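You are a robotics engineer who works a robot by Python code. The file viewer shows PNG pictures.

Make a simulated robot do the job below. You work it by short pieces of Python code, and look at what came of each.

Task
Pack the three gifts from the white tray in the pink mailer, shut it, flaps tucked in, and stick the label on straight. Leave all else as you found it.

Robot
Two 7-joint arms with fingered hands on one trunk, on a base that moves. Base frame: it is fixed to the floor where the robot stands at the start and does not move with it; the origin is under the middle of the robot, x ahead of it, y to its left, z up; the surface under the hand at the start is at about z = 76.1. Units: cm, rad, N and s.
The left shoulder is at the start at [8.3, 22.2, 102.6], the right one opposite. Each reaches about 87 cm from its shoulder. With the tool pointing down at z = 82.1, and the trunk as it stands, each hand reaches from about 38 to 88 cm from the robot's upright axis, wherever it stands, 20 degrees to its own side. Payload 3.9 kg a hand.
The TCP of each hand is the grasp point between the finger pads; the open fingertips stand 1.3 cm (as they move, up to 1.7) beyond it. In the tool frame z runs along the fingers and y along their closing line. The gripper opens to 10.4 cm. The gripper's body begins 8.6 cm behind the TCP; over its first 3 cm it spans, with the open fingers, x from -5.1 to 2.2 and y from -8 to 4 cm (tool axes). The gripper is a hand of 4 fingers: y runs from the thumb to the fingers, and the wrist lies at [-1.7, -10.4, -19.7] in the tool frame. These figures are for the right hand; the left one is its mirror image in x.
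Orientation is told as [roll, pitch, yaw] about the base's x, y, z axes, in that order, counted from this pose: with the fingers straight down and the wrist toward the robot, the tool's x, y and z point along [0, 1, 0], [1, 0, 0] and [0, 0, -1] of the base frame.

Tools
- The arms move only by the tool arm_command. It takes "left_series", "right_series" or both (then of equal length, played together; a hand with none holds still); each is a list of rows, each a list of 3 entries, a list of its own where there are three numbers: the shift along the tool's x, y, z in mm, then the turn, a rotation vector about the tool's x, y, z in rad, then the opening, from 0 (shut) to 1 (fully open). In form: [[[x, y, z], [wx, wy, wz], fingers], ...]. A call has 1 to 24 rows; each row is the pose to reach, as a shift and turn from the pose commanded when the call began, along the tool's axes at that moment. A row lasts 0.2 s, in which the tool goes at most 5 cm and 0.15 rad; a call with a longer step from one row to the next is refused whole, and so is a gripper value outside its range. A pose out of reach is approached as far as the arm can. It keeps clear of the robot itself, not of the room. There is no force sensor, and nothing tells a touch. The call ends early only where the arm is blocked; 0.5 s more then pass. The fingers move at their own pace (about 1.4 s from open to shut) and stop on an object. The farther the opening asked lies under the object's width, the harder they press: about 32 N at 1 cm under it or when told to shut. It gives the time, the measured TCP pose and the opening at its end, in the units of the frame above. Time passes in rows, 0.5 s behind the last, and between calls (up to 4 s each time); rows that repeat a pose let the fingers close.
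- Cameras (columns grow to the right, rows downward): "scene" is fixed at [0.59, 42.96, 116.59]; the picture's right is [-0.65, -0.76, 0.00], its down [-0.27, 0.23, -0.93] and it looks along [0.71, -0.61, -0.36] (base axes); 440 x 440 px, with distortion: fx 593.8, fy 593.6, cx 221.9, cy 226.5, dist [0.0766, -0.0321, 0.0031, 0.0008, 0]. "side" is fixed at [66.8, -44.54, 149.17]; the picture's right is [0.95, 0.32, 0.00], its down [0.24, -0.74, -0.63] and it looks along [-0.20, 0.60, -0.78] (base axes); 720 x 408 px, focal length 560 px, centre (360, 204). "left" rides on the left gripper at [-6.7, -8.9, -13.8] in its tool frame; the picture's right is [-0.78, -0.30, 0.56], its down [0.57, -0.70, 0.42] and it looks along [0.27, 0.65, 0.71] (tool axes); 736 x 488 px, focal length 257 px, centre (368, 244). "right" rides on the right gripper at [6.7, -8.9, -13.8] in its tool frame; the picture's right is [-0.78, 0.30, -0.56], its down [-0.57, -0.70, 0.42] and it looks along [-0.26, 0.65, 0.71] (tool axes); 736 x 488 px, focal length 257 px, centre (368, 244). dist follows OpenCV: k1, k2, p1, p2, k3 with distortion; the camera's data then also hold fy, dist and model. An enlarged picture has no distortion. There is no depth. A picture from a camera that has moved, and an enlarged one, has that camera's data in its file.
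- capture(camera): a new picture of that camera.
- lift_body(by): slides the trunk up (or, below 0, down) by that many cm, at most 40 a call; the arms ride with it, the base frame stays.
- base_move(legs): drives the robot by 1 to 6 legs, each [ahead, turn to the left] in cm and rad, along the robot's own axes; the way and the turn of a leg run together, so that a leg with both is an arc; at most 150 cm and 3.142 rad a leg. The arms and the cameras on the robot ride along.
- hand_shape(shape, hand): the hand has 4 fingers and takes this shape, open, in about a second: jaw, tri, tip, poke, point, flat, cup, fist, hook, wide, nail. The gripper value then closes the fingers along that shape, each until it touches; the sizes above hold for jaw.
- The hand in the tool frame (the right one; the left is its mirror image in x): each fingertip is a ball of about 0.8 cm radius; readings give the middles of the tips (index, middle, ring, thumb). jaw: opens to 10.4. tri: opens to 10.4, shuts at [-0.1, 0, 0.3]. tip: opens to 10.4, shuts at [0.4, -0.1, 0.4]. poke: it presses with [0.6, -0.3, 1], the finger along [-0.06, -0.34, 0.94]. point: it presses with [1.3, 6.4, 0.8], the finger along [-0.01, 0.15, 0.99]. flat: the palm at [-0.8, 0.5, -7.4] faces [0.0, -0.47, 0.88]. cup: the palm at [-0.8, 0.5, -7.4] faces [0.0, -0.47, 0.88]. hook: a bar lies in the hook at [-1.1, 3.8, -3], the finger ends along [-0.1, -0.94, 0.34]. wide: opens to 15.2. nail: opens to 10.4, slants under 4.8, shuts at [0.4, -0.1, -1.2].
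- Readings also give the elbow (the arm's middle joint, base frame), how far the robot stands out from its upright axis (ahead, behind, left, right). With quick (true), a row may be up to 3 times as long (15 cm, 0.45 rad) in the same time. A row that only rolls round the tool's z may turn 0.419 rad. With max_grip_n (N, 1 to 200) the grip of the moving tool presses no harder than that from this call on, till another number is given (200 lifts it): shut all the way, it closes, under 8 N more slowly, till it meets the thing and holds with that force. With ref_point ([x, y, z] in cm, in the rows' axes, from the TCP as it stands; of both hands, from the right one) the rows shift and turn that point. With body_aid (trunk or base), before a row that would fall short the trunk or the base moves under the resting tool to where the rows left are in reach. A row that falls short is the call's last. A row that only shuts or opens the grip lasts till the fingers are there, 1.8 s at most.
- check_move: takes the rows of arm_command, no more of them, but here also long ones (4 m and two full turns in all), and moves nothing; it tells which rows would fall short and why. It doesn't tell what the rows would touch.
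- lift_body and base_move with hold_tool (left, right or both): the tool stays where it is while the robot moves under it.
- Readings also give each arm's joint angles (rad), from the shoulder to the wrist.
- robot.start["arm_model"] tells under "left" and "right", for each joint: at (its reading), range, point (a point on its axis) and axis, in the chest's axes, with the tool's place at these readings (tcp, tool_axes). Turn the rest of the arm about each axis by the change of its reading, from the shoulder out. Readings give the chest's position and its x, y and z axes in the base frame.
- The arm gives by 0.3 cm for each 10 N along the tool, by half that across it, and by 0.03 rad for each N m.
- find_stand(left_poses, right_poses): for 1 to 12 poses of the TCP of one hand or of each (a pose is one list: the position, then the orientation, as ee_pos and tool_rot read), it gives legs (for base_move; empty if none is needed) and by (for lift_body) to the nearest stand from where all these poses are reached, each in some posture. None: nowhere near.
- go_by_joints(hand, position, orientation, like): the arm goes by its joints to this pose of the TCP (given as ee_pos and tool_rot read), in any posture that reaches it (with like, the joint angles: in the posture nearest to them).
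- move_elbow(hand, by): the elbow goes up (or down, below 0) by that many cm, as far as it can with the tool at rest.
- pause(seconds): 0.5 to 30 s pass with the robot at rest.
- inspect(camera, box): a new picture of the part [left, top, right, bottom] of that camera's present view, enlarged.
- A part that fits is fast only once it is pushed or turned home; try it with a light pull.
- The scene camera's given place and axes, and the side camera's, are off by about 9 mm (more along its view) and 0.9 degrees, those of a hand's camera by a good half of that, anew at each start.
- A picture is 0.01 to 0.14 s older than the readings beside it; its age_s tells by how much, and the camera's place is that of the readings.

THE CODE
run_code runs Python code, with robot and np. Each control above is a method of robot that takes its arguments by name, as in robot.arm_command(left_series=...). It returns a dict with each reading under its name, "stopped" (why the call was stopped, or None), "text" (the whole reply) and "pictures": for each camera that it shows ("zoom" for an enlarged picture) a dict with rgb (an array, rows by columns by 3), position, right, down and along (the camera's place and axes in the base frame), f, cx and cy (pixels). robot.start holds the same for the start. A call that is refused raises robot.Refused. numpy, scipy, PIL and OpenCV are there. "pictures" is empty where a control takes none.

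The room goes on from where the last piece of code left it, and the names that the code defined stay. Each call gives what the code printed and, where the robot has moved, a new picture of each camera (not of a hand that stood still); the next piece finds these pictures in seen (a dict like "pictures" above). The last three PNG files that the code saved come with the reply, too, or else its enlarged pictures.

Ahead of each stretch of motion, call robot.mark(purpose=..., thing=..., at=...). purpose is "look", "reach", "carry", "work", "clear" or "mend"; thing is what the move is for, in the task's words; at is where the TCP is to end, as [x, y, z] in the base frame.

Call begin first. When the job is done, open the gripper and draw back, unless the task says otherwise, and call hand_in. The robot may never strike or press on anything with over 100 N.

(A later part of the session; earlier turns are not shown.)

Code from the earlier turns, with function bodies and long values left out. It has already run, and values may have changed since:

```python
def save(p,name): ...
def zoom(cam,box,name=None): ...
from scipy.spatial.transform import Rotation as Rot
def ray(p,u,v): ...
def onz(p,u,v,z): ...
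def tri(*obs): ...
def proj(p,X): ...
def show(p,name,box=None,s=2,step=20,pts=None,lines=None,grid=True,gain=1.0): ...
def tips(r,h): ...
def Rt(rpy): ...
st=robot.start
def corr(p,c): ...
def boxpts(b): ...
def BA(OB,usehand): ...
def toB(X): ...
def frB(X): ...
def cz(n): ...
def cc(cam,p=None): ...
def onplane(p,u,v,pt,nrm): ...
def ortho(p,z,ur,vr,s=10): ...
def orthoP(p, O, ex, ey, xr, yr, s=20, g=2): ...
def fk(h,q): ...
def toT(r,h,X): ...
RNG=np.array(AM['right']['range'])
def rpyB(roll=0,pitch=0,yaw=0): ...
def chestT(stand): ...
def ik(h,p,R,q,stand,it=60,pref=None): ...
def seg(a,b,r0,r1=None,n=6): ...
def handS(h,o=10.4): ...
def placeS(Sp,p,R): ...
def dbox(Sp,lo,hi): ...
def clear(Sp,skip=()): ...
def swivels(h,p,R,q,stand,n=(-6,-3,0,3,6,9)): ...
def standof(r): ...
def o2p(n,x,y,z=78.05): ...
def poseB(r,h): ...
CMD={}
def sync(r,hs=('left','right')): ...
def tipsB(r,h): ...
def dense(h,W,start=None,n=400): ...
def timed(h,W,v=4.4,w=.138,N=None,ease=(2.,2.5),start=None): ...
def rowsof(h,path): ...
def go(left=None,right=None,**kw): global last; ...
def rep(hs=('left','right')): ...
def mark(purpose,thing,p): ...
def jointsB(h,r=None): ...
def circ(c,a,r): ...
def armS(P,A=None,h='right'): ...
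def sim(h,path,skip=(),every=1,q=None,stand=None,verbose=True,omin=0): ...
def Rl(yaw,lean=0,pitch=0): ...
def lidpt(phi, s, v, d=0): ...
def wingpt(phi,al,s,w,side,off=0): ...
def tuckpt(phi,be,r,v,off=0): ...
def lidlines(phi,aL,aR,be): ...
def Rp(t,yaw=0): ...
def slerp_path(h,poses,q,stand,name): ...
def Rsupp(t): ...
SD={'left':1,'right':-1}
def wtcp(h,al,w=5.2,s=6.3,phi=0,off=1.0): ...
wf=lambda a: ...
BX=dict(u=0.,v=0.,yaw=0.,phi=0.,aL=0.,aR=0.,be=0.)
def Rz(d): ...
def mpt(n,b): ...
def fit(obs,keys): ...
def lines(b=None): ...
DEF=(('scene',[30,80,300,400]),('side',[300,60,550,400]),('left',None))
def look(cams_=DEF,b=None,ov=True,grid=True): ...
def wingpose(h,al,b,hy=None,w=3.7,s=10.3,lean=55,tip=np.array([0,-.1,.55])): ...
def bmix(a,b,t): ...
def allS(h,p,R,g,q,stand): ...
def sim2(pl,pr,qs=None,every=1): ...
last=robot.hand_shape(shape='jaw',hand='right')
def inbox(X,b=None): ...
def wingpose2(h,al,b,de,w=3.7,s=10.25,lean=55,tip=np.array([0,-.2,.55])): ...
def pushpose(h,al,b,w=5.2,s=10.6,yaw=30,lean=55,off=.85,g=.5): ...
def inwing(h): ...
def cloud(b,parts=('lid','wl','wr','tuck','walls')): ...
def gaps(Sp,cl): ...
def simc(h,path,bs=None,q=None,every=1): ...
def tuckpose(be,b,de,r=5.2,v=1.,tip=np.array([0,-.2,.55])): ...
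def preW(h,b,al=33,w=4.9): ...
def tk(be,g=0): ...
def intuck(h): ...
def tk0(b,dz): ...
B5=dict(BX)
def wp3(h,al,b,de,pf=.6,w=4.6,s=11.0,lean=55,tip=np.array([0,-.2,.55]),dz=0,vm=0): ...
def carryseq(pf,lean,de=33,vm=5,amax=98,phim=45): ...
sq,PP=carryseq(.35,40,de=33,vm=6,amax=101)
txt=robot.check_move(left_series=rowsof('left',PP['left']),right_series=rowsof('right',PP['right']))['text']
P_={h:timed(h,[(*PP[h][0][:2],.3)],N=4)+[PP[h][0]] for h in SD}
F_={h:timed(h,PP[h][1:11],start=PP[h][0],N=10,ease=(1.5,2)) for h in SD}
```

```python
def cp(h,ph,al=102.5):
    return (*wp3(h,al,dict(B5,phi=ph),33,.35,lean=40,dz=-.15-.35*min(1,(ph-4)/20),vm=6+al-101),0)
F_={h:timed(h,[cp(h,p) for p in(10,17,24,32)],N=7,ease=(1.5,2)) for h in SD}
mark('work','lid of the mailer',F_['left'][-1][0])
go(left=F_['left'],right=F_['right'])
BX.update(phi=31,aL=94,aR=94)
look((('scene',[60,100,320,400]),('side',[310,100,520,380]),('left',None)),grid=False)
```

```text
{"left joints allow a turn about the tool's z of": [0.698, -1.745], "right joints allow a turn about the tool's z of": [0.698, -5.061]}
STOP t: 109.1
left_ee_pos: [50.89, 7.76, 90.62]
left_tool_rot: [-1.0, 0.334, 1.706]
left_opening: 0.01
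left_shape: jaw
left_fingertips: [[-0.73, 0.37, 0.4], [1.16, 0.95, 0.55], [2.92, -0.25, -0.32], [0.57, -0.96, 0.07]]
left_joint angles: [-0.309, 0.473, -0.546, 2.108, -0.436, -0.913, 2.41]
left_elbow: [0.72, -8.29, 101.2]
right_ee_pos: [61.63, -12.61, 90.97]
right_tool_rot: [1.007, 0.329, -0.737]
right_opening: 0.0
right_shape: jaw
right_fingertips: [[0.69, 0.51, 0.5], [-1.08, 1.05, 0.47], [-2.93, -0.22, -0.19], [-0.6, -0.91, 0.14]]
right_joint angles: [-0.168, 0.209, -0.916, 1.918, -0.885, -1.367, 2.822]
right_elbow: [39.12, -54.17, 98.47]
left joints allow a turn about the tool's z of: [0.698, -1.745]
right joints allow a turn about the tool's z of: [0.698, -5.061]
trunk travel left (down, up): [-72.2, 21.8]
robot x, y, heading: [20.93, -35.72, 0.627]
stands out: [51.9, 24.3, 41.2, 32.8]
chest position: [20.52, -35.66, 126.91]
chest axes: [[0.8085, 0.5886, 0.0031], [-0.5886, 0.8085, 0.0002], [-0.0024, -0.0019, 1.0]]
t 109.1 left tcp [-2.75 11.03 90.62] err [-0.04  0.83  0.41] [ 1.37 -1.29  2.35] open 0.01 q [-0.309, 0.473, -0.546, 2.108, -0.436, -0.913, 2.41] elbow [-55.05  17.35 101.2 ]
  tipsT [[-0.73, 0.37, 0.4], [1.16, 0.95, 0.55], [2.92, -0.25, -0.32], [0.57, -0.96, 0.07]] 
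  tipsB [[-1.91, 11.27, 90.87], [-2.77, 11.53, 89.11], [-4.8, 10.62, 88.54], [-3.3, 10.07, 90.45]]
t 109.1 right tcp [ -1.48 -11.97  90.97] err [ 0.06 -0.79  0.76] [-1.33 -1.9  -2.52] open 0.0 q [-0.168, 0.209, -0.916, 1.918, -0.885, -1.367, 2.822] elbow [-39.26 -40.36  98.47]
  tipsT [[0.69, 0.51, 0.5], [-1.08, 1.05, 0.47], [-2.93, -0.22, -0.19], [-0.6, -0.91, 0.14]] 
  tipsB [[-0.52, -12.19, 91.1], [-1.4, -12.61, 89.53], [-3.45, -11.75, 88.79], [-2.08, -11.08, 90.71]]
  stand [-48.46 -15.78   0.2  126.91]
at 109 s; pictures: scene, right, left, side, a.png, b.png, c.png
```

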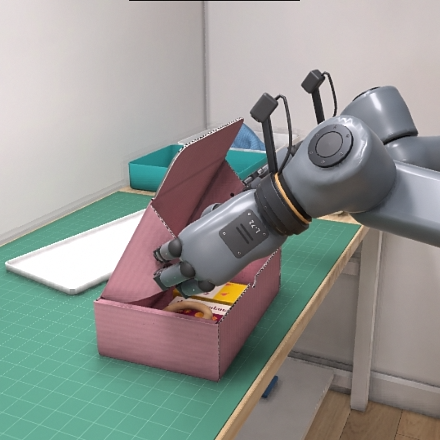

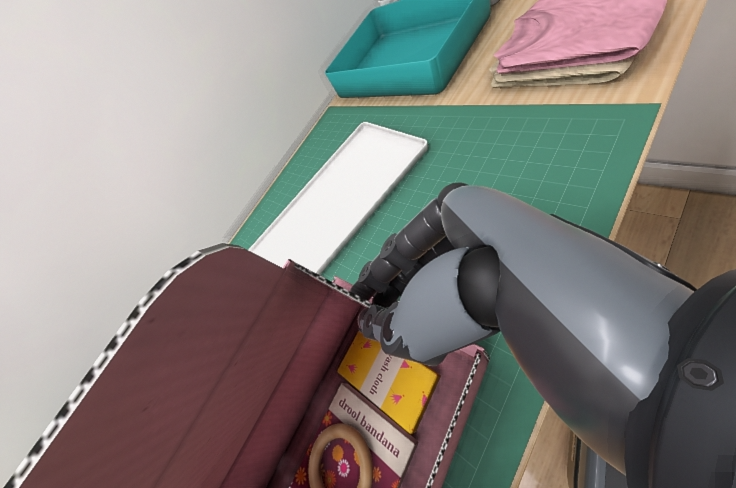

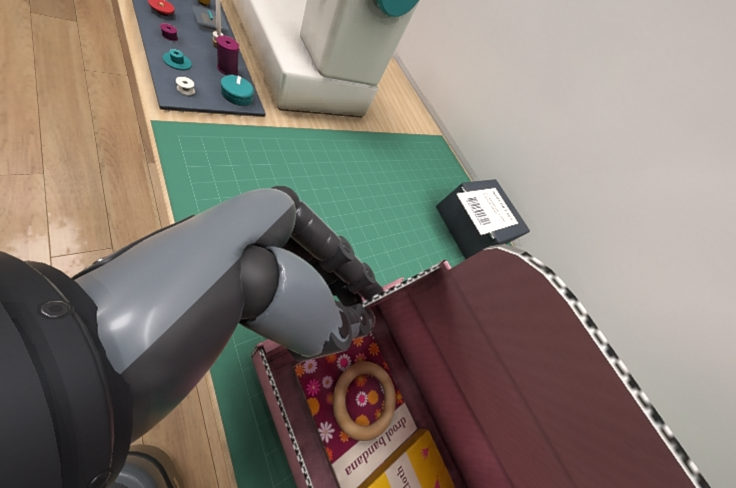

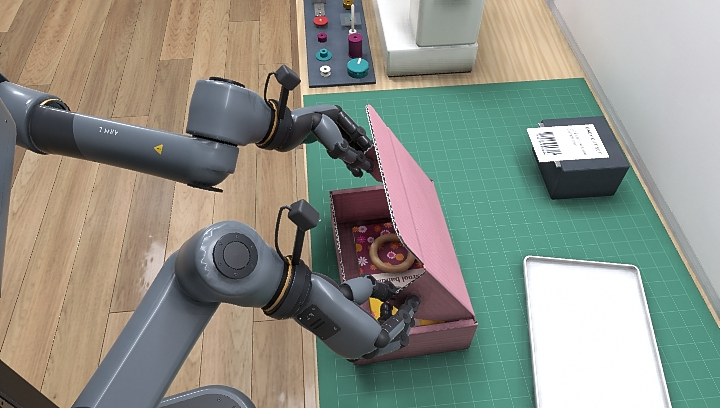

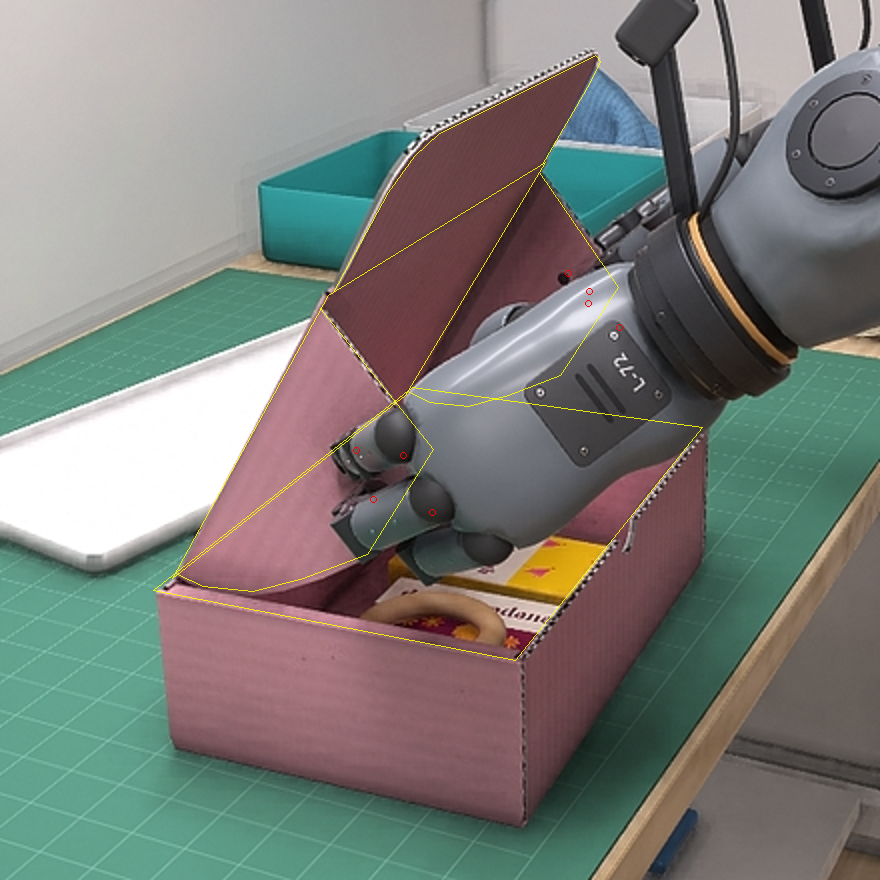

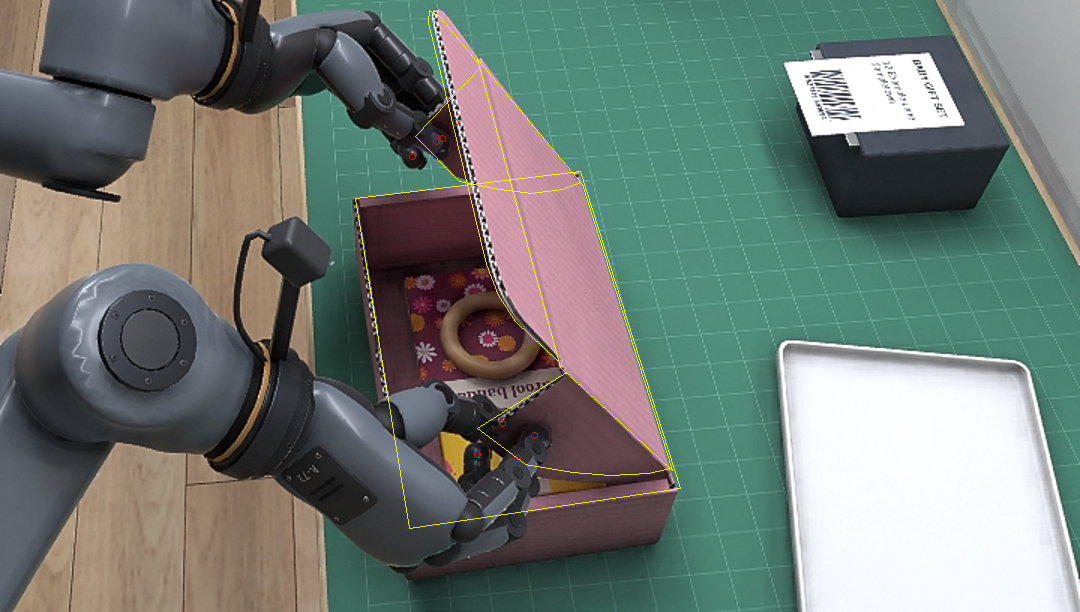

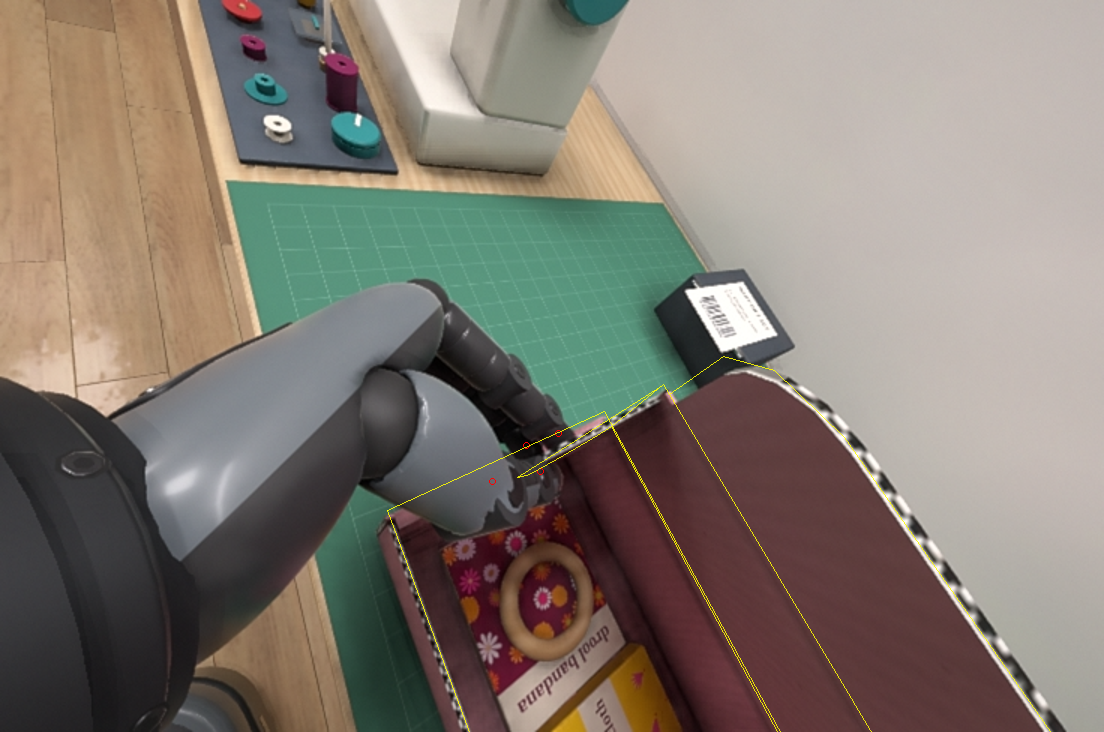

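```python
look((('scene',[85,250,185,350]),('side',[400,270,490,350])),ov=False,grid=False)
```

```text
at 109 s; pictures: a.png, b.png
```

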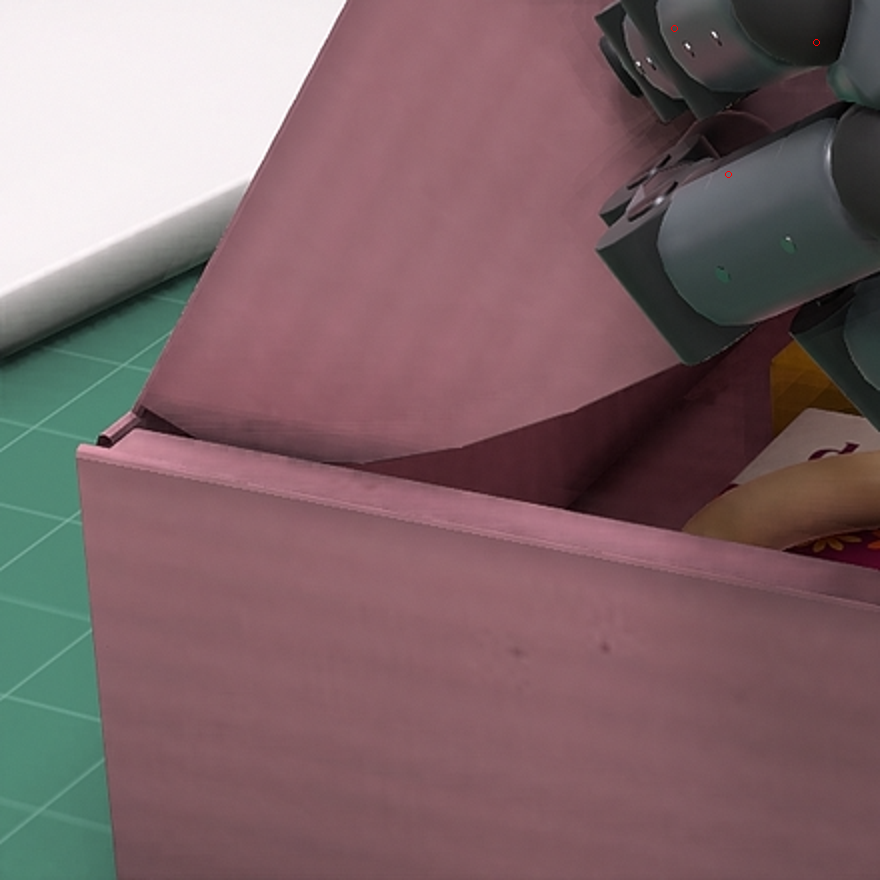

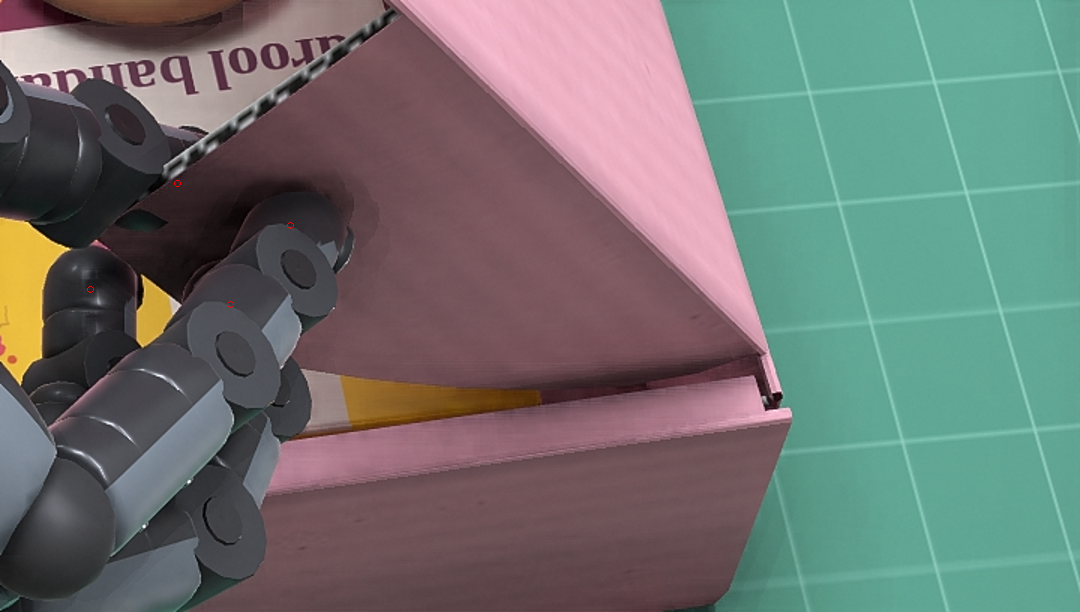

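```python
def go(left=None,right=None,tol=1.7,**kw):
    global last
    paths={h:list(p) for h,p in(('left',left),('right',right)) if p};N=max(map(len,paths.values()))
    for h in paths: paths[h]+=[paths[h][-1]]*(N-len(paths[h]))
    for i in range(0,N,24):
        r=robot.arm_command(**{h+'_series':rowsof(h,paths[h][i:i+24]) for h in paths},**kw);last=r
        for h in paths: CMD[h]=list(paths[h][i:i+24][-1])
        extra=[k for k in r if k not in st and 'allow a turn' not in k]
        bad=r['stopped'] or any(np.linalg.norm(poseB(r,h)[0]-CMD[h][0])>tol for h in paths)
        if extra: print({k:r[k] for k in extra})
        if bad: print('OFF COURSE',r['stopped']);break
    rep(paths.keys());return not bad
def cp(h,ph,al=102.,dz=-.3):
    return (*wp3(h,al,dict(B5,phi=ph),33,.35*32/ph+.2*(ph-32)/ph,lean=40,dz=dz,vm=6+al-101),0)
F_={h:timed(h,[cp(h,p) for p in(39,47)],N=5,ease=(1.5,2)) for h in SD}
print(robot.check_move(left_series=rowsof('left',F_['left']),right_series=rowsof('right',F_['right']))['text'])
mark('work','lid of the mailer',F_['left'][-1][0])
go(left=F_['left'],right=F_['right'])
BX.update(phi=45.5,aL=93,aR=93)
look((('scene',[60,100,320,400]),('side',[310,100,520,380]),('left',None)),grid=False)
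```

```text
every row is in reach
left fingertips at the last pose, as now bent (base frame): [[50.7, 7.0, 87.7], [49.9, 6.8, 86.0], [48.4, 5.2, 85.4], [49.9, 5.3, 87.3]]
right fingertips at the last pose, as now bent (base frame): [[61.1, -12.3, 87.7], [60.4, -12.9, 86.1], [58.2, -13.1, 85.4], [59.2, -11.9, 87.3]]
t 110.3 left tcp [-4.16 10.98 88.11] err [0.04 0.83 0.45] [ 1.31 -1.57  2.47] open 0.01 q [-0.398, 0.431, -0.534, 2.028, -0.593, -0.738, 2.501] elbow [-57.15  15.71 101.17]
  tipsT [[-0.67, 0.5, 0.47], [1.16, 0.95, 0.55], [2.92, -0.25, -0.32], [0.75, -0.97, 0.11]] 
  tipsB [[-3.28, 11.31, 88.29], [-4.09, 11.49, 86.6], [-6.09, 10.58, 85.92], [-4.77, 9.98, 87.74]]
t 110.3 right tcp [ -2.92 -11.84  88.2 ] err [ 0.1  -0.54  0.54] [-0.74 -1.87 -2.56] open 0.0 q [-0.248, 0.206, -0.918, 1.84, -1.018, -1.253, 2.937] elbow [-41.63 -40.64  98.67]
  tipsT [[0.69, 0.51, 0.5], [-1.08, 1.05, 0.47], [-2.93, -0.22, -0.19], [-0.65, -0.91, 0.22]] 
  tipsB [[-1.97, -12.06, 88.38], [-2.76, -12.46, 86.76], [-4.77, -11.59, 85.93], [-3.47, -10.91, 87.84]]
  stand [-48.33 -15.71   0.2  126.88]
at 110 s; pictures: scene, right, left, side, a.png, b.png, c.png
```

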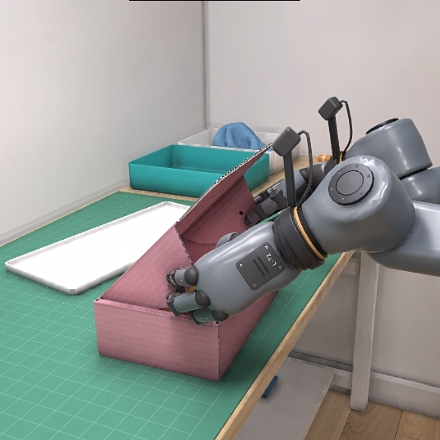

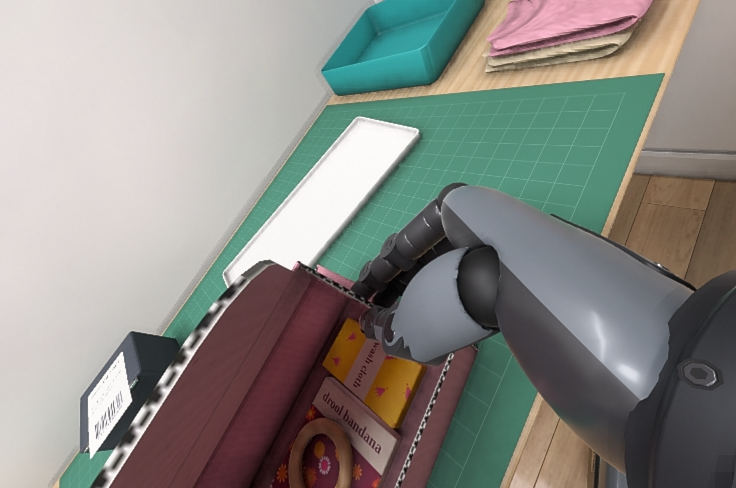

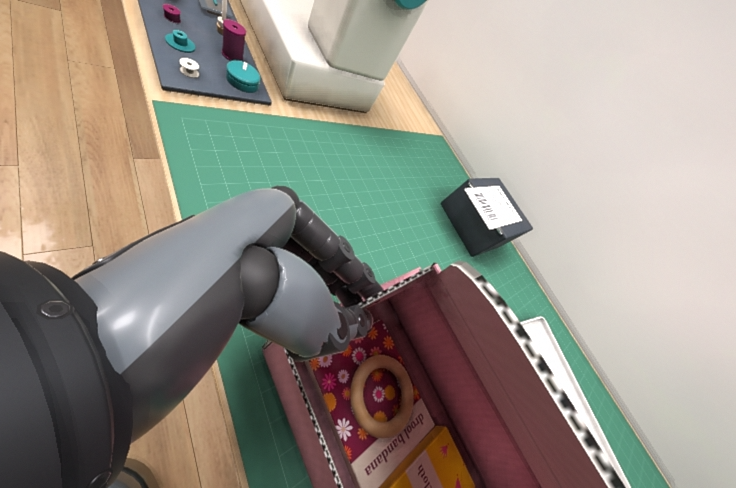

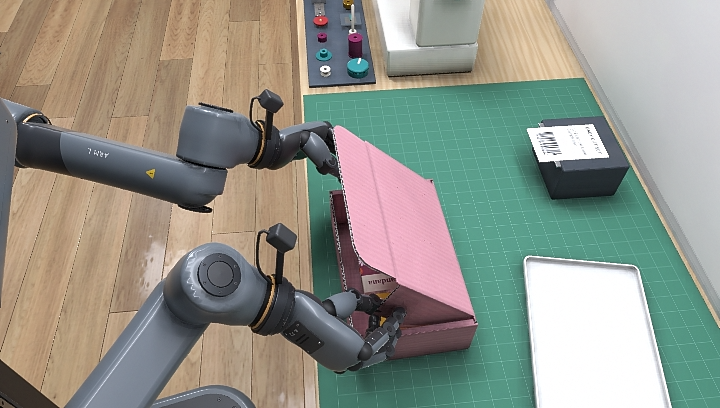

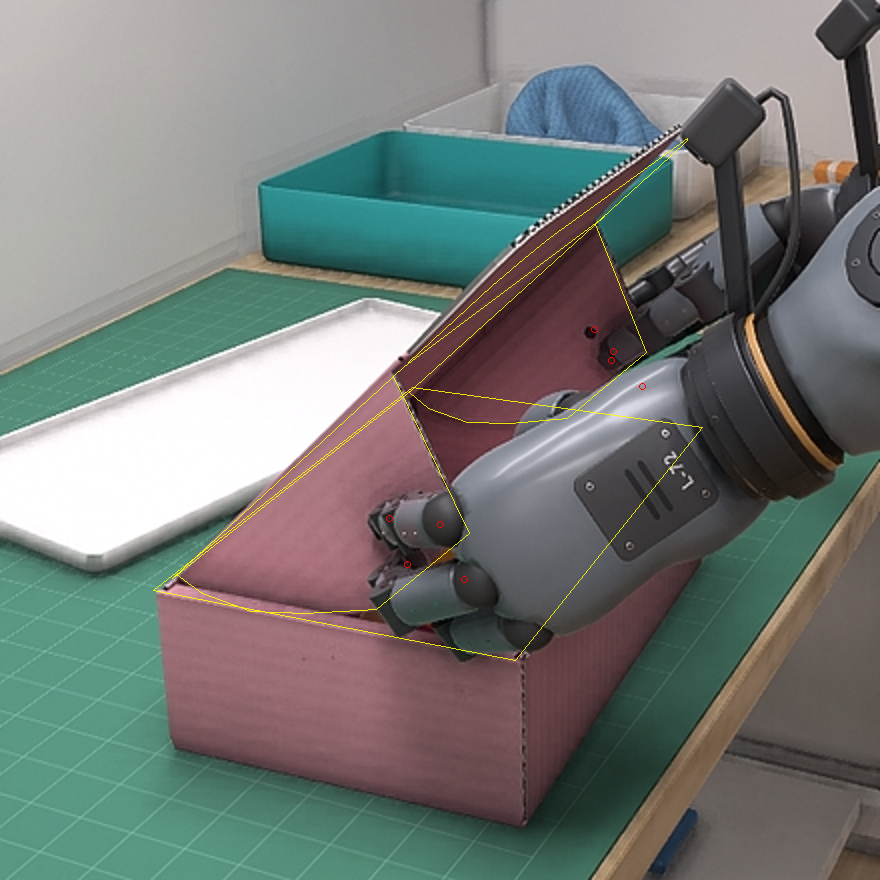

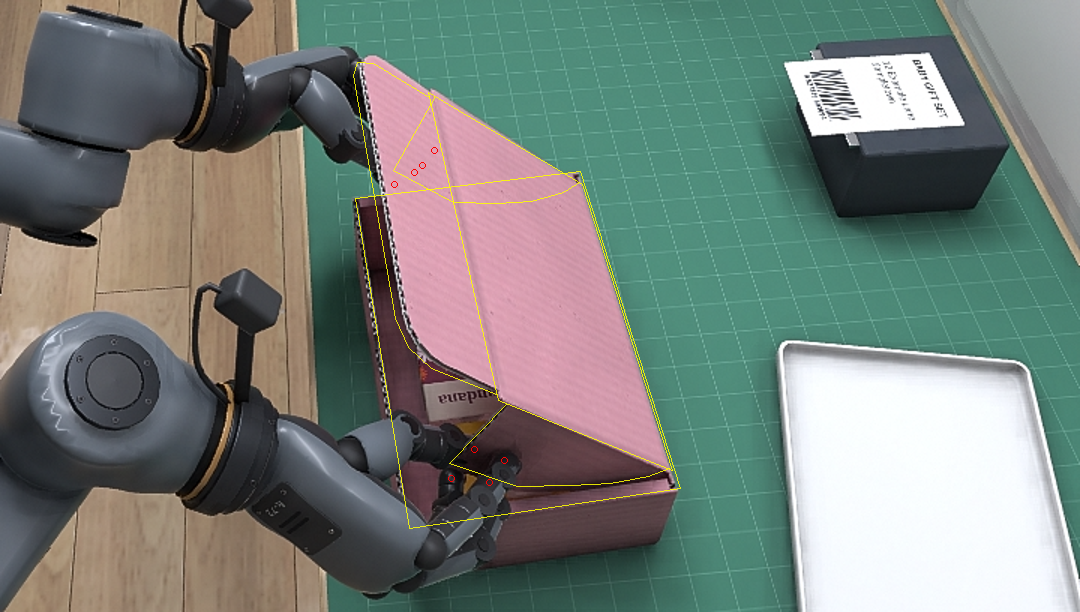

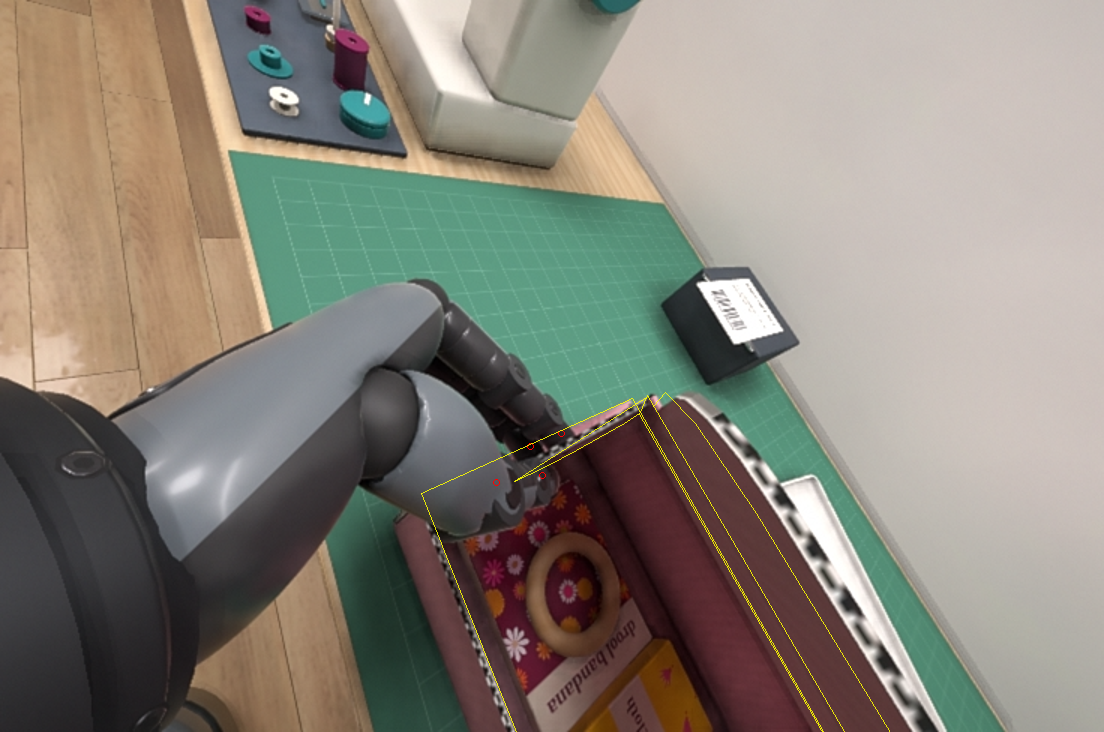

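```python
import inspect as _i
print(B5, DEF)
look((('side',None),('scene',None),('right',None)),grid=False)
rep(); inwing('left'); inwing('right')
```

```text
{'u': -0.04448604368782917, 'v': -0.3756094567862414, 'yaw': 3.1409813949216945, 'phi': -2.0, 'aL': 38.0, 'aR': 38.0, 'be': 0.0, 'pitch': 0.0} (('scene', [30, 80, 300, 400]), ('side', [300, 60, 550, 400]), ('left', None))
t 110.3 left tcp [-4.16 10.98 88.11] err [0.04 0.83 0.45] [ 1.31 -1.57  2.47] open 0.01 q [-0.398, 0.431, -0.534, 2.028, -0.593, -0.738, 2.501] elbow [-57.15  15.71 101.17]
  tipsT [[-0.67, 0.5, 0.47], [1.16, 0.95, 0.55], [2.92, -0.25, -0.32], [0.75, -0.97, 0.11]] 
  tipsB [[-3.28, 11.31, 88.29], [-4.09, 11.49, 86.6], [-6.09, 10.58, 85.92], [-4.77, 9.98, 87.74]]
t 110.3 right tcp [ -2.92 -11.84  88.2 ] err [ 0.1  -0.54  0.54] [-0.74 -1.87 -2.56] open 0.0 q [-0.248, 0.206, -0.918, 1.84, -1.018, -1.253, 2.937] elbow [-41.63 -40.64  98.67]
  tipsT [[0.69, 0.51, 0.5], [-1.08, 1.05, 0.47], [-2.93, -0.22, -0.19], [-0.65, -0.91, 0.22]] 
  tipsB [[-1.97, -12.06, 88.38], [-2.76, -12.46, 86.76], [-4.77, -11.59, 85.93], [-3.47, -10.91, 87.84]]
  stand [-48.33 -15.71   0.2  126.88]
left w,s,n [[3.91, 10.78, 0.8], [5.67, 10.17, 1.12], [7.63, 11.15, 0.42], [5.47, 11.51, -0.37]] normal in tool [-0.02  0.89 -0.46]
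right w,s,n [[3.84, 10.83, 0.52], [5.55, 10.27, 0.96], [7.57, 11.08, 0.09], [5.3, 11.47, -0.65]] normal in tool [ 0.03  0.88 -0.47]
at 110 s; pictures: a.png, b.png, c.png
```

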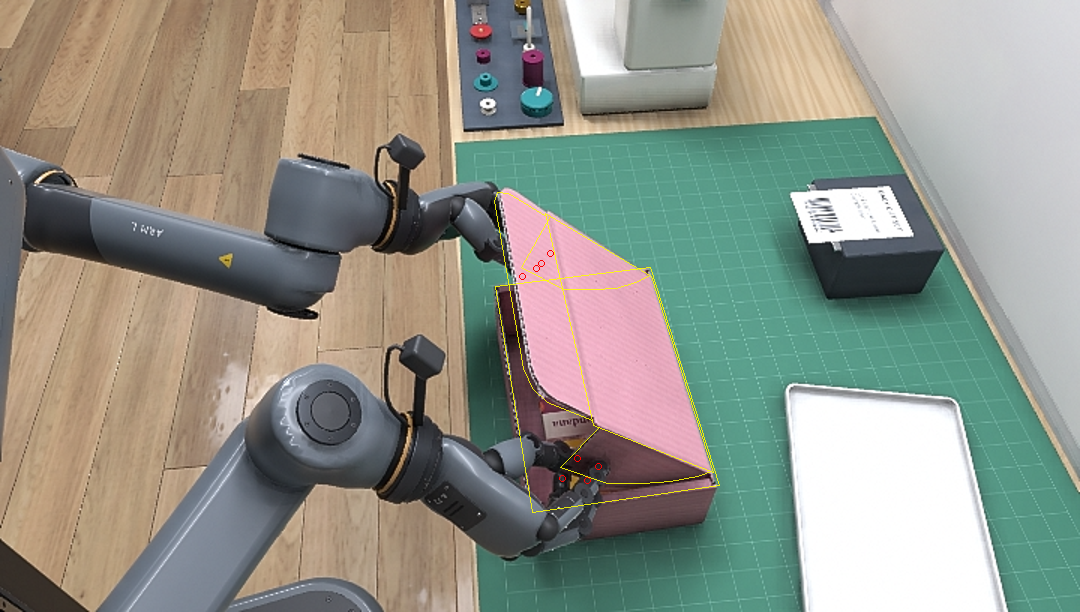

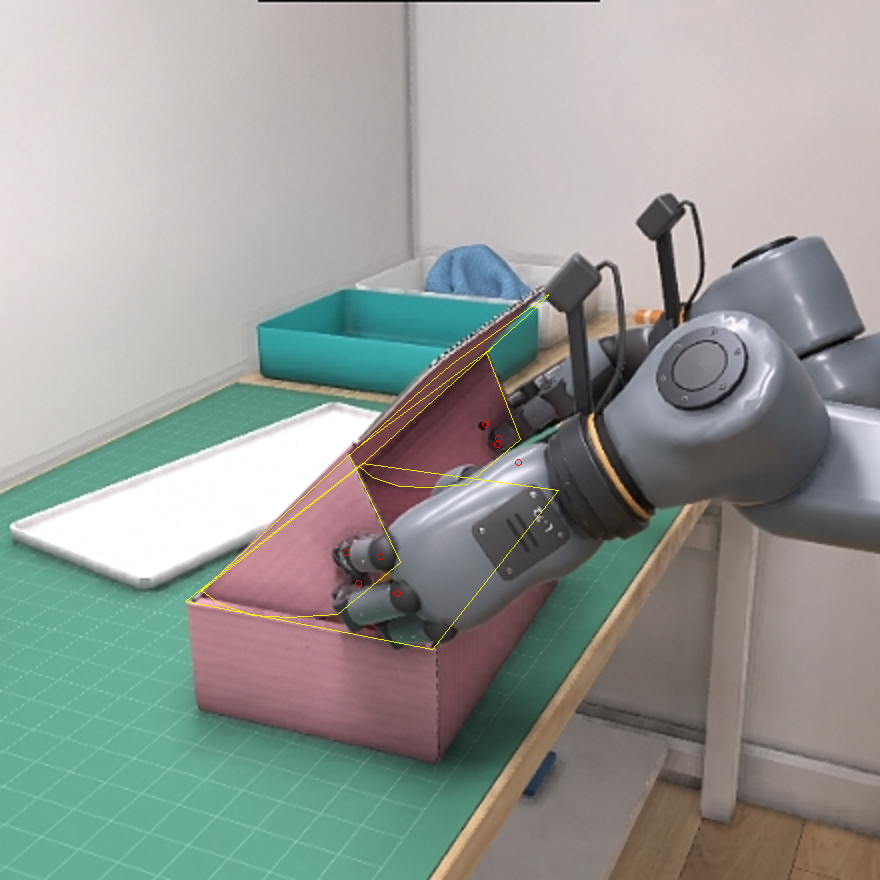

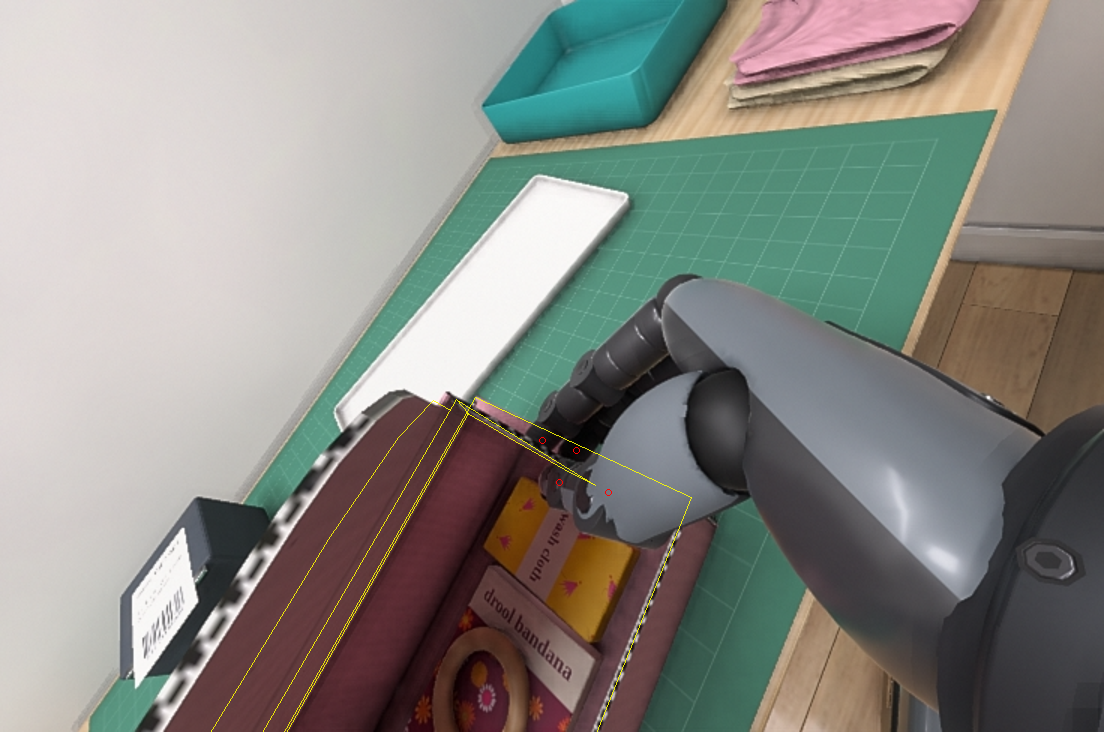

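```python
def fp(phi,be,r,t,o=4.6,v=-.3,off=.95,b=None,yaw=0):
    b=b or BX;R=Rz(b['yaw'])@Rp(t,yaw)
    return inbox(tuckpt(phi,be,r,v,off),b)-R@np.array([0,o/2+.8,.65]),R,o/10.4
pL,RL_,_=CMD['left'];pR,RR_,_=CMD['right']
d=np.array([-.3,0,-.7])
pL1=pL+d+[0,.75,0];pR1=pR+d+[0,-.5,-.15]
b1=dict(BX,phi=48.5,aL=91.5,aR=91.5)
pa=fp(48.5,0,5.7,3)
print(pa)
from scipy.spatial.transform import Slerp
def mixR(A,B,f): return Slerp([0,1],Rot.from_matrix([A,B]))(f).as_matrix()
pL2=pL1+[0,0,.3]
W=[(pL2+[-3.5,.2,1.0],RL_,.25),(pL2+[-8,0.,4.5],mixR(RL_,pa[1],.15),.3),(np.array([-14.5,6.5,99.5]),mixR(RL_,pa[1],.55),.4),(pa[0]+[-.8,1,4],mixR(RL_,pa[1],.9),pa[2]),(pa[0]+[.2,0,1.0],pa[1],pa[2])]
pl=timed('left',W,start=(pL2,RL_,.22))
print(len(pl))
q=simc('left',[(pL2,RL_,.22)]+pl,[b1]*(len(pl)+1))
_=sim2(pl,[(pR1,RR_,0)]*len(pl),every=2)
```

```text
(array([-10.48,  -1.25,  98.76]), array([[-0.05,  1.  ,  0.05],
       [ 1.  ,  0.05,  0.  ],
       [ 0.  ,  0.05, -1.  ]]), 0.44230769230769224)
16
0 [-4.5  10.9  87.26] g0.22 e0.0 [-0.39  0.48 -0.54  2.03 -0.51 -0.72  2.47] elb [-57.  17. 102.] {'lid': 3.5, 'wl': -0.2, 'wr': 19.7, 'tuck': 3.9, 'walls': -0.1} arm 9.9 zmin 83.2
1 [-5.51 10.98 87.48] g0.23 e0.0 [-0.42  0.49 -0.53  2.06 -0.52 -0.71  2.47] elb [-58.  17. 102.] {'lid': 4.0, 'wl': 0.2, 'wr': 19.8, 'tuck': 4.4, 'walls': 0.2} arm 11.0 zmin 83.4
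2 [-8.47 11.1  88.48] g0.25 e0.0 [-0.53  0.52 -0.52  2.15 -0.55 -0.69  2.48] elb [-61.  17. 104.] {'lid': 5.3, 'wl': 1.7, 'wr': 20.2, 'tuck': 5.5, 'walls': 1.3} arm 14.0 zmin 84.4
3 [-11.22  11.02  90.27] g0.28 e0.0 [-0.6   0.64 -0.52  2.26 -0.53 -0.71  2.41] elb [-63.  19. 106.] {'lid': 5.7, 'wl': 3.8, 'wr': 21.0, 'tuck': 5.7, 'walls': 4.4} arm 16.8 zmin 86.3
4 [-12.52  10.9   91.81] g0.30 e0.0 [-0.62  0.76 -0.51  2.35 -0.49 -0.74  2.34] elb [-64.  22. 109.] {'lid': 5.9, 'wl': 5.1, 'wr': 21.6, 'tuck': 5.2, 'walls': 6.4} arm 18.3 zmin 88.0
5 [-13.21  10.51  93.53] g0.32 e0.0 [-0.61  0.87 -0.51  2.43 -0.43 -0.79  2.26] elb [-63.  25. 110.] {'lid': 5.9, 'wl': 6.0, 'wr': 21.9, 'tuck': 4.1, 'walls': 8.2} arm 19.3 zmin 90.0
6 [-13.75   9.78  95.22] g0.35 e0.0 [-0.59  0.97 -0.52  2.5  -0.38 -0.84  2.18] elb [-62.  27. 112.] {'lid': 6.3, 'wl': 6.8, 'wr': 22.0, 'tuck': 3.0, 'walls': 9.9} arm 20.2 zmin 91.9
7 [-14.15   8.83  96.81] g0.37 e2.5 [-0.53  1.02 -0.55  2.5  -0.37 -0.85  2.09] elb [-61.  28. 112.] {'lid': 7.0, 'wl': 7.6, 'wr': 21.9, 'tuck': 2.0, 'walls': 11.5} arm 19.8 zmin 93.8
8 [-14.4    7.73  98.24] g0.38 e5.0 [-0.47  1.02 -0.61  2.5  -0.39 -0.89  1.99] elb [-59.  29. 112.] {'lid': 7.8, 'wl': 8.5, 'wr': 21.7, 'tuck': 1.7, 'walls': 13.0} arm 19.2 zmin 95.5
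9 [-14.5    6.58  99.43] g0.40 e8.0 [-0.39  1.02 -0.74  2.5  -0.5  -0.97  1.99] elb [-58.  29. 111.] {'lid': 8.5, 'wl': 9.4, 'wr': 21.2, 'tuck': 1.7, 'walls': 14.4} arm 19.4 zmin 97.1
10 [-14.24   5.2  100.47] g0.41 e11.2 [-0.39  1.02 -0.81  2.5  -0.64 -0.98  1.99] elb [-58.  29. 111.] {'lid': 8.9, 'wl': 10.0, 'wr': 20.0, 'tuck': 2.1, 'walls': 15.5} arm 20.5 zmin 98.4
11 [-13.55   3.52 101.44] g0.43 e14.5 [-0.39  1.02 -0.81  2.5  -0.69 -0.94  1.99] elb [-58.  29. 111.] {'lid': 9.1, 'wl': 10.3, 'wr': 18.4, 'tuck': 2.3, 'walls': 16.5} arm 20.8 zmin 99.7
12 [-12.64   1.83 102.22] g0.44 e17.7 [-0.39  1.02 -0.81  2.5  -0.75 -0.89  1.99] elb [-58.  29. 111.] {'lid': 9.1, 'wl': 10.8, 'wr': 16.7, 'tuck': 2.7, 'walls': 17.4} arm 21.2 zmin 100.0
13 [-11.72   0.35 102.69] g0.44 e21.5 [-0.39  1.02 -0.81  2.5  -0.8  -0.89  1.99] elb [-58.  29. 111.] {'lid': 9.0, 'wl': 11.5, 'wr': 15.3, 'tuck': 3.1, 'walls': 18.0} arm 21.5 zmin 100.0
14 [-10.91  -0.68 102.15] g0.44 e24.9 [-0.39  1.02 -0.81  2.5  -0.85 -0.89  1.99] elb [-58.  29. 111.] {'lid': 8.1, 'wl': 11.5, 'wr': 13.6, 'tuck': 2.8, 'walls': 17.5} arm 21.6 zmin 100.0
15 [-10.44  -1.12 100.39] g0.44 e15.2 [-0.39  0.8  -0.78  2.5  -0.44 -0.98  1.02] elb [-58.  24. 106.] {'lid': 6.4, 'wl': 10.6, 'wr': 12.0, 'tuck': 1.4, 'walls': 15.8} arm 18.9 zmin 98.9
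16 [-10.28  -1.25  99.76] g0.44 e15.1 [-0.39  0.8  -0.8   2.5  -0.46 -0.99  1.02] elb [-58.  24. 106.] {'lid': 5.7, 'wl': 10.3, 'wr': 11.4, 'tuck': 1.1, 'walls': 15.1} arm 19.1 zmin 98.5
0 gap 9.8 [-27.   6.  95.] | L e0.0 [-0.42  0.49 -0.53  2.06 -0.52 -0.71  2.47] [-58.  17. 102.] | R e0.0 [-0.25  0.23 -0.91  1.84 -0.97 -1.2   2.93] [-42. -42.  99.]
2 gap 12.4 [-32.   7.  98.] | L e0.0 [-0.6   0.64 -0.52  2.26 -0.53 -0.71  2.41] [-63.  19. 106.] | R e0.0 [-0.25  0.23 -0.91  1.84 -0.97 -1.2   2.93] [-42. -42.  99.]
4 gap 15.3 [-34.   9. 103.] | L e0.0 [-0.61  0.87 -0.51  2.43 -0.43 -0.79  2.26] [-63.  25. 110.] | R e0.0 [-0.25  0.23 -0.91  1.84 -0.97 -1.2   2.93] [-42. -42.  99.]
6 gap 15.2 [-16.   7.  97.] | L e2.5 [-0.53  1.02 -0.55  2.5  -0.37 -0.85  2.09] [-61.  28. 112.] | R e0.0 [-0.25  0.23 -0.91  1.84 -0.97 -1.2   2.93] [-42. -42.  99.]
8 gap 13.0 [-17.   5.  99.] | L e8.0 [-0.39  1.02 -0.74  2.5  -0.5  -0.97  1.99] [-58.  29. 111.] | R e0.0 [-0.25  0.23 -0.91  1.84 -0.97 -1.2   2.93] [-42. -42.  99.]
10 gap 10.9 [-16.   2. 101.] | L e14.5 [-0.39  1.02 -0.81  2.5  -0.69 -0.94  1.99] [-58.  29. 111.] | R e0.0 [-0.25  0.23 -0.91  1.84 -0.97 -1.2   2.93] [-42. -42.  99.]
12 gap 8.6 [-15.  -0. 102.] | L e21.5 [-0.39  1.02 -0.81  2.5  -0.81 -0.89  1.99] [-58.  29. 111.] | R e0.0 [-0.25  0.23 -0.91  1.84 -0.97 -1.2   2.93] [-42. -42.  99.]
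14 gap 7.3 [-14.  -1. 104.] | L e15.1 [-0.38  0.8  -0.78  2.5  -0.43 -0.98  1.03] [-58.  24. 106.] | R e0.0 [-0.25  0.23 -0.91  1.84 -0.97 -1.2   2.93] [-42. -42.  99.]
15 gap 7.1 [-13.  -1. 105.] | L e15.0 [-0.38  0.8  -0.8   2.5  -0.46 -0.99  1.03] [-58.  24. 106.] | R e0.0 [-0.25  0.23 -0.91  1.84 -0.97 -1.2   2.93] [-42. -42.  99.]
at 110 s; pictures: none, as the robot has not moved
```

```python
stand=standof(last)
for h in SD:
    q,e,P=ik(h,CMD[h][0],CMD[h][1],np.array(last[h+'_joint angles']),stand,60);print(h,P.round(1))
print([ (j['range']) for j in robot.start['arm_model']['left']['joints']] if 'joints' in robot.start['arm_model']['left'] else robot.start['arm_model']['left'])
```

```text
left [[-44.5   0.7 126.9]
 [-46.6   7.3 127. ]
 [-50.5  10.4 119.9]
 [-57.   16.8 101.5]
 [-46.9  13.6  97.6]
 [-23.3   9.7  99.2]
 [-18.9  10.6  96. ]]
right [[-38.5 -29.4 126.9]
 [-37.6 -36.3 126.9]
 [-39.2 -38.4 118.7]
 [-41.8 -41.   98.6]
 [-36.7 -31.5  95.2]
 [-22.  -12.9  99.2]
 [-17.6 -13.4  96. ]]
{'at': [0.66881, 0.7751, -0.07435, 2.22756, 0.80442, -2.0087, 0.69656], 'range': [[-1.15192, 2.96706], [-0.40143, 2.56563], [-2.56563, 2.56563], [0.03491, 2.51327], [-2.86234, 2.86234], [-2.00713, 2.00713], [-3.00197, 3.00197]], 'point': [[6.98, 15.35, 0.01], [8.26, 22.17, 0.43], [13.04, 27.75, -4.18], [26.6, 40.07, -13.31], [32.62, 34.81, -5.31], [42.72, 26.06, 14.6], [46.03, 26.06, 10.21]], 'axis': [[0.0, -0.9553, -0.2955], [0.7845, -0.1832, 0.5924], [-0.5514, -0.6432, 0.5312], [0.2247, -0.7278, -0.648], [-0.2995, 0.5812, -0.7566], [-0.5122, -0.767, -0.3864], [-0.602, -0.0002, 0.7985]], 'slides': [False, False, False, False, False, False, False], 'tcp': [53.17, 24.39, -5.05], 'tool_axes': [[-0.0001, 1.0, 0.0002], [1.0, 0.0001, 0.0003], [0.0003, 0.0002, -1.0]]}
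at 110 s; pictures: none, as the robot has not moved
```

```python
def fp(phi,be,r,t,o=4.6,v=-.3,off=.95,b=None,yaw=0,lean=0):
    b=b or BX;R=Rz(b['yaw'])@Rl(yaw,lean,-t)
    return inbox(tuckpt(phi,be,r,v,off),b)-R@np.array([0,o/2+.8,.65]),R,o/10.4
qL=np.array(last['left_joint angles'])
rng=np.random.default_rng(0)
def best(h,p,R,stand,q0,n=8):
    out=[]
    for i in range(n):
        qs=q0 if i==0 else np.clip(q0+rng.normal(0,.6,7),RNG[:,0],RNG[:,1])
        q,e,P=ik(h,p,R,qs,stand,80)
        out.append((round(e,1),np.abs(q-q0).max(),q,P))
    out.sort(key=lambda a:(a[0],a[1]));return out[0]
for t in (0,15,30,40,50):
    for yaw,lean in((0,0),(-20,0),(0,20),(0,-20),(15,0)):
        p,R,g=fp(48.5,0,5.7,t,yaw=yaw,lean=lean)
        e,_,q,P=best('left',p,R,stand,qL,5)
        print(t,yaw,lean,'e',e,q,'elb',P[3].round(0),'wr',P[5].round(0),'d %.1f'%np.linalg.norm(P[5]-P[1]))
```

```text
0 0 0 e 0.0 [-0.03  0.26 -0.77  2.43 -0.23 -1.7   0.59] elb [-46.  13.  98.] wr [-21.  -0. 119.] d 27.4
0 -20 0 e 0.0 [ 0.02  0.49 -0.65  2.51  0.19 -1.57  0.4 ] elb [-45.  20. 101.] wr [-20.   4. 119.] d 27.5
0 0 20 e 20.4 [-0.3   0.83 -0.8   2.51 -0.45 -0.96  0.88] elb [-56.  26. 106.] wr [-29.   5. 111.] d 23.9
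0 0 -20 e 26.6 [-1.12  0.81 -0.18  2.51 -1.51  0.06  2.33] elb [-72.  19. 119.] wr [-41.  11. 109.] d 20.5
0 15 0 e 0.0 [ 0.26  0.51 -0.98  2.42 -0.12 -1.88  1.19] elb [-39.  21. 102.] wr [-21.  -4. 119.] d 28.4
15 0 0 e 0.0 [-0.34  0.23 -0.83  2.44 -0.55 -1.25  0.53] elb [-55.  10.  99.] wr [-26.  -0. 114.] d 25.5
15 -20 0 e 18.4 [ 0.57  1.53 -0.93  2.06 -1.38  0.36  2.87] elb [-43.  37. 126.] wr [-15.  19. 116.] d 33.3
15 0 20 e 0.0 [-0.45 -0.05 -0.93  2.23 -1.04 -1.24  0.35] elb [-56.   1. 100.] wr [-25.  -7. 114.] d 29.3
15 0 -20 e 17.9 [-0.4   0.73 -0.82  2.2  -1.12 -0.69  1.91] elb [-59.  23. 105.] wr [-31.   3. 102.] d 29.8
15 15 0 e 0.0 [-0.48 -0.06 -0.9   2.29 -0.92 -1.23  0.62] elb [-56.   1. 100.] wr [-25.  -5. 114.] d 27.9
30 0 0 e 0.0 [-0.1   0.8  -1.05  2.39 -0.82 -1.11  1.3 ] elb [-51.  26. 105.] wr [-29.  -1. 109.] d 25.8
30 -20 0 e 0.0 [-0.02  1.18 -0.98  2.42 -0.66 -0.68  1.43] elb [-50.  33. 114.] wr [-28.   7. 109.] d 25.4
30 0 20 e 0.0 [ 0.02  0.55 -1.19  2.23 -0.98 -1.49  1.07] elb [-47.  20. 101.] wr [-29.  -8. 109.] d 29.4
30 0 -20 e 0.0 [-0.18  1.05 -0.88  2.38 -0.77 -0.64  1.7 ] elb [-53.  30. 110.] wr [-29.   6. 108.] d 26.1
30 15 0 e 0.0 [-0.07  0.55 -1.13  2.27 -0.96 -1.41  1.31] elb [-49.  20. 101.] wr [-29.  -6. 109.] d 28.4
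40 0 0 e 0.0 [ 0.06  0.93 -1.23  2.29 -1.06 -1.15  1.65] elb [-48.  29. 108.] wr [-31.  -1. 105.] d 27.7
40 -20 0 e 0.0 [-0.27  1.01 -0.77  2.28 -1.11 -0.44  1.66] elb [-55.  29. 110.] wr [-29.   7. 105.] d 27.8
40 0 20 e 0.0 [-0.06  0.57 -1.18  2.14 -1.22 -1.37  1.25] elb [-49.  21. 101.] wr [-30.  -8. 105.] d 31.3
40 0 -20 e 0.0 [-0.38  0.86 -0.7   2.24 -1.25 -0.4   1.93] elb [-58.  26. 108.] wr [-30.   6. 104.] d 28.6
40 15 0 e 0.0 [-0.21  0.52 -1.07  2.16 -1.25 -1.22  1.44] elb [-53.  18. 101.] wr [-30.  -7. 105.] d 30.6
50 0 0 e 0.0 [-0.16  0.82 -1.04  2.15 -1.42 -0.97  1.81] elb [-53.  26. 105.] wr [-32.  -1. 101.] d 30.9
50 -20 0 e 0.0 [-0.3   0.97 -0.68  2.15 -1.74 -0.41  2.29] elb [-56.  29. 109.] wr [-30.   8. 101.] d 30.8
50 0 20 e 0.0 [-0.05  0.6  -1.19  2.03 -1.41 -1.35  1.47] elb [-49.  21. 101.] wr [-31.  -8. 101.] d 34.0
50 0 -20 e 0.0 [-0.41  0.8  -0.59  2.13 -1.91 -0.37  2.54] elb [-59.  25. 107.] wr [-31.   6. 100.] d 31.6
50 15 0 e 0.0 [ 0.21  0.71 -1.41  2.07 -1.21 -1.56  1.75] elb [-43.  25. 104.] wr [-31.  -7. 101.] d 33.2
at 110 s; pictures: none, as the robot has not moved
```

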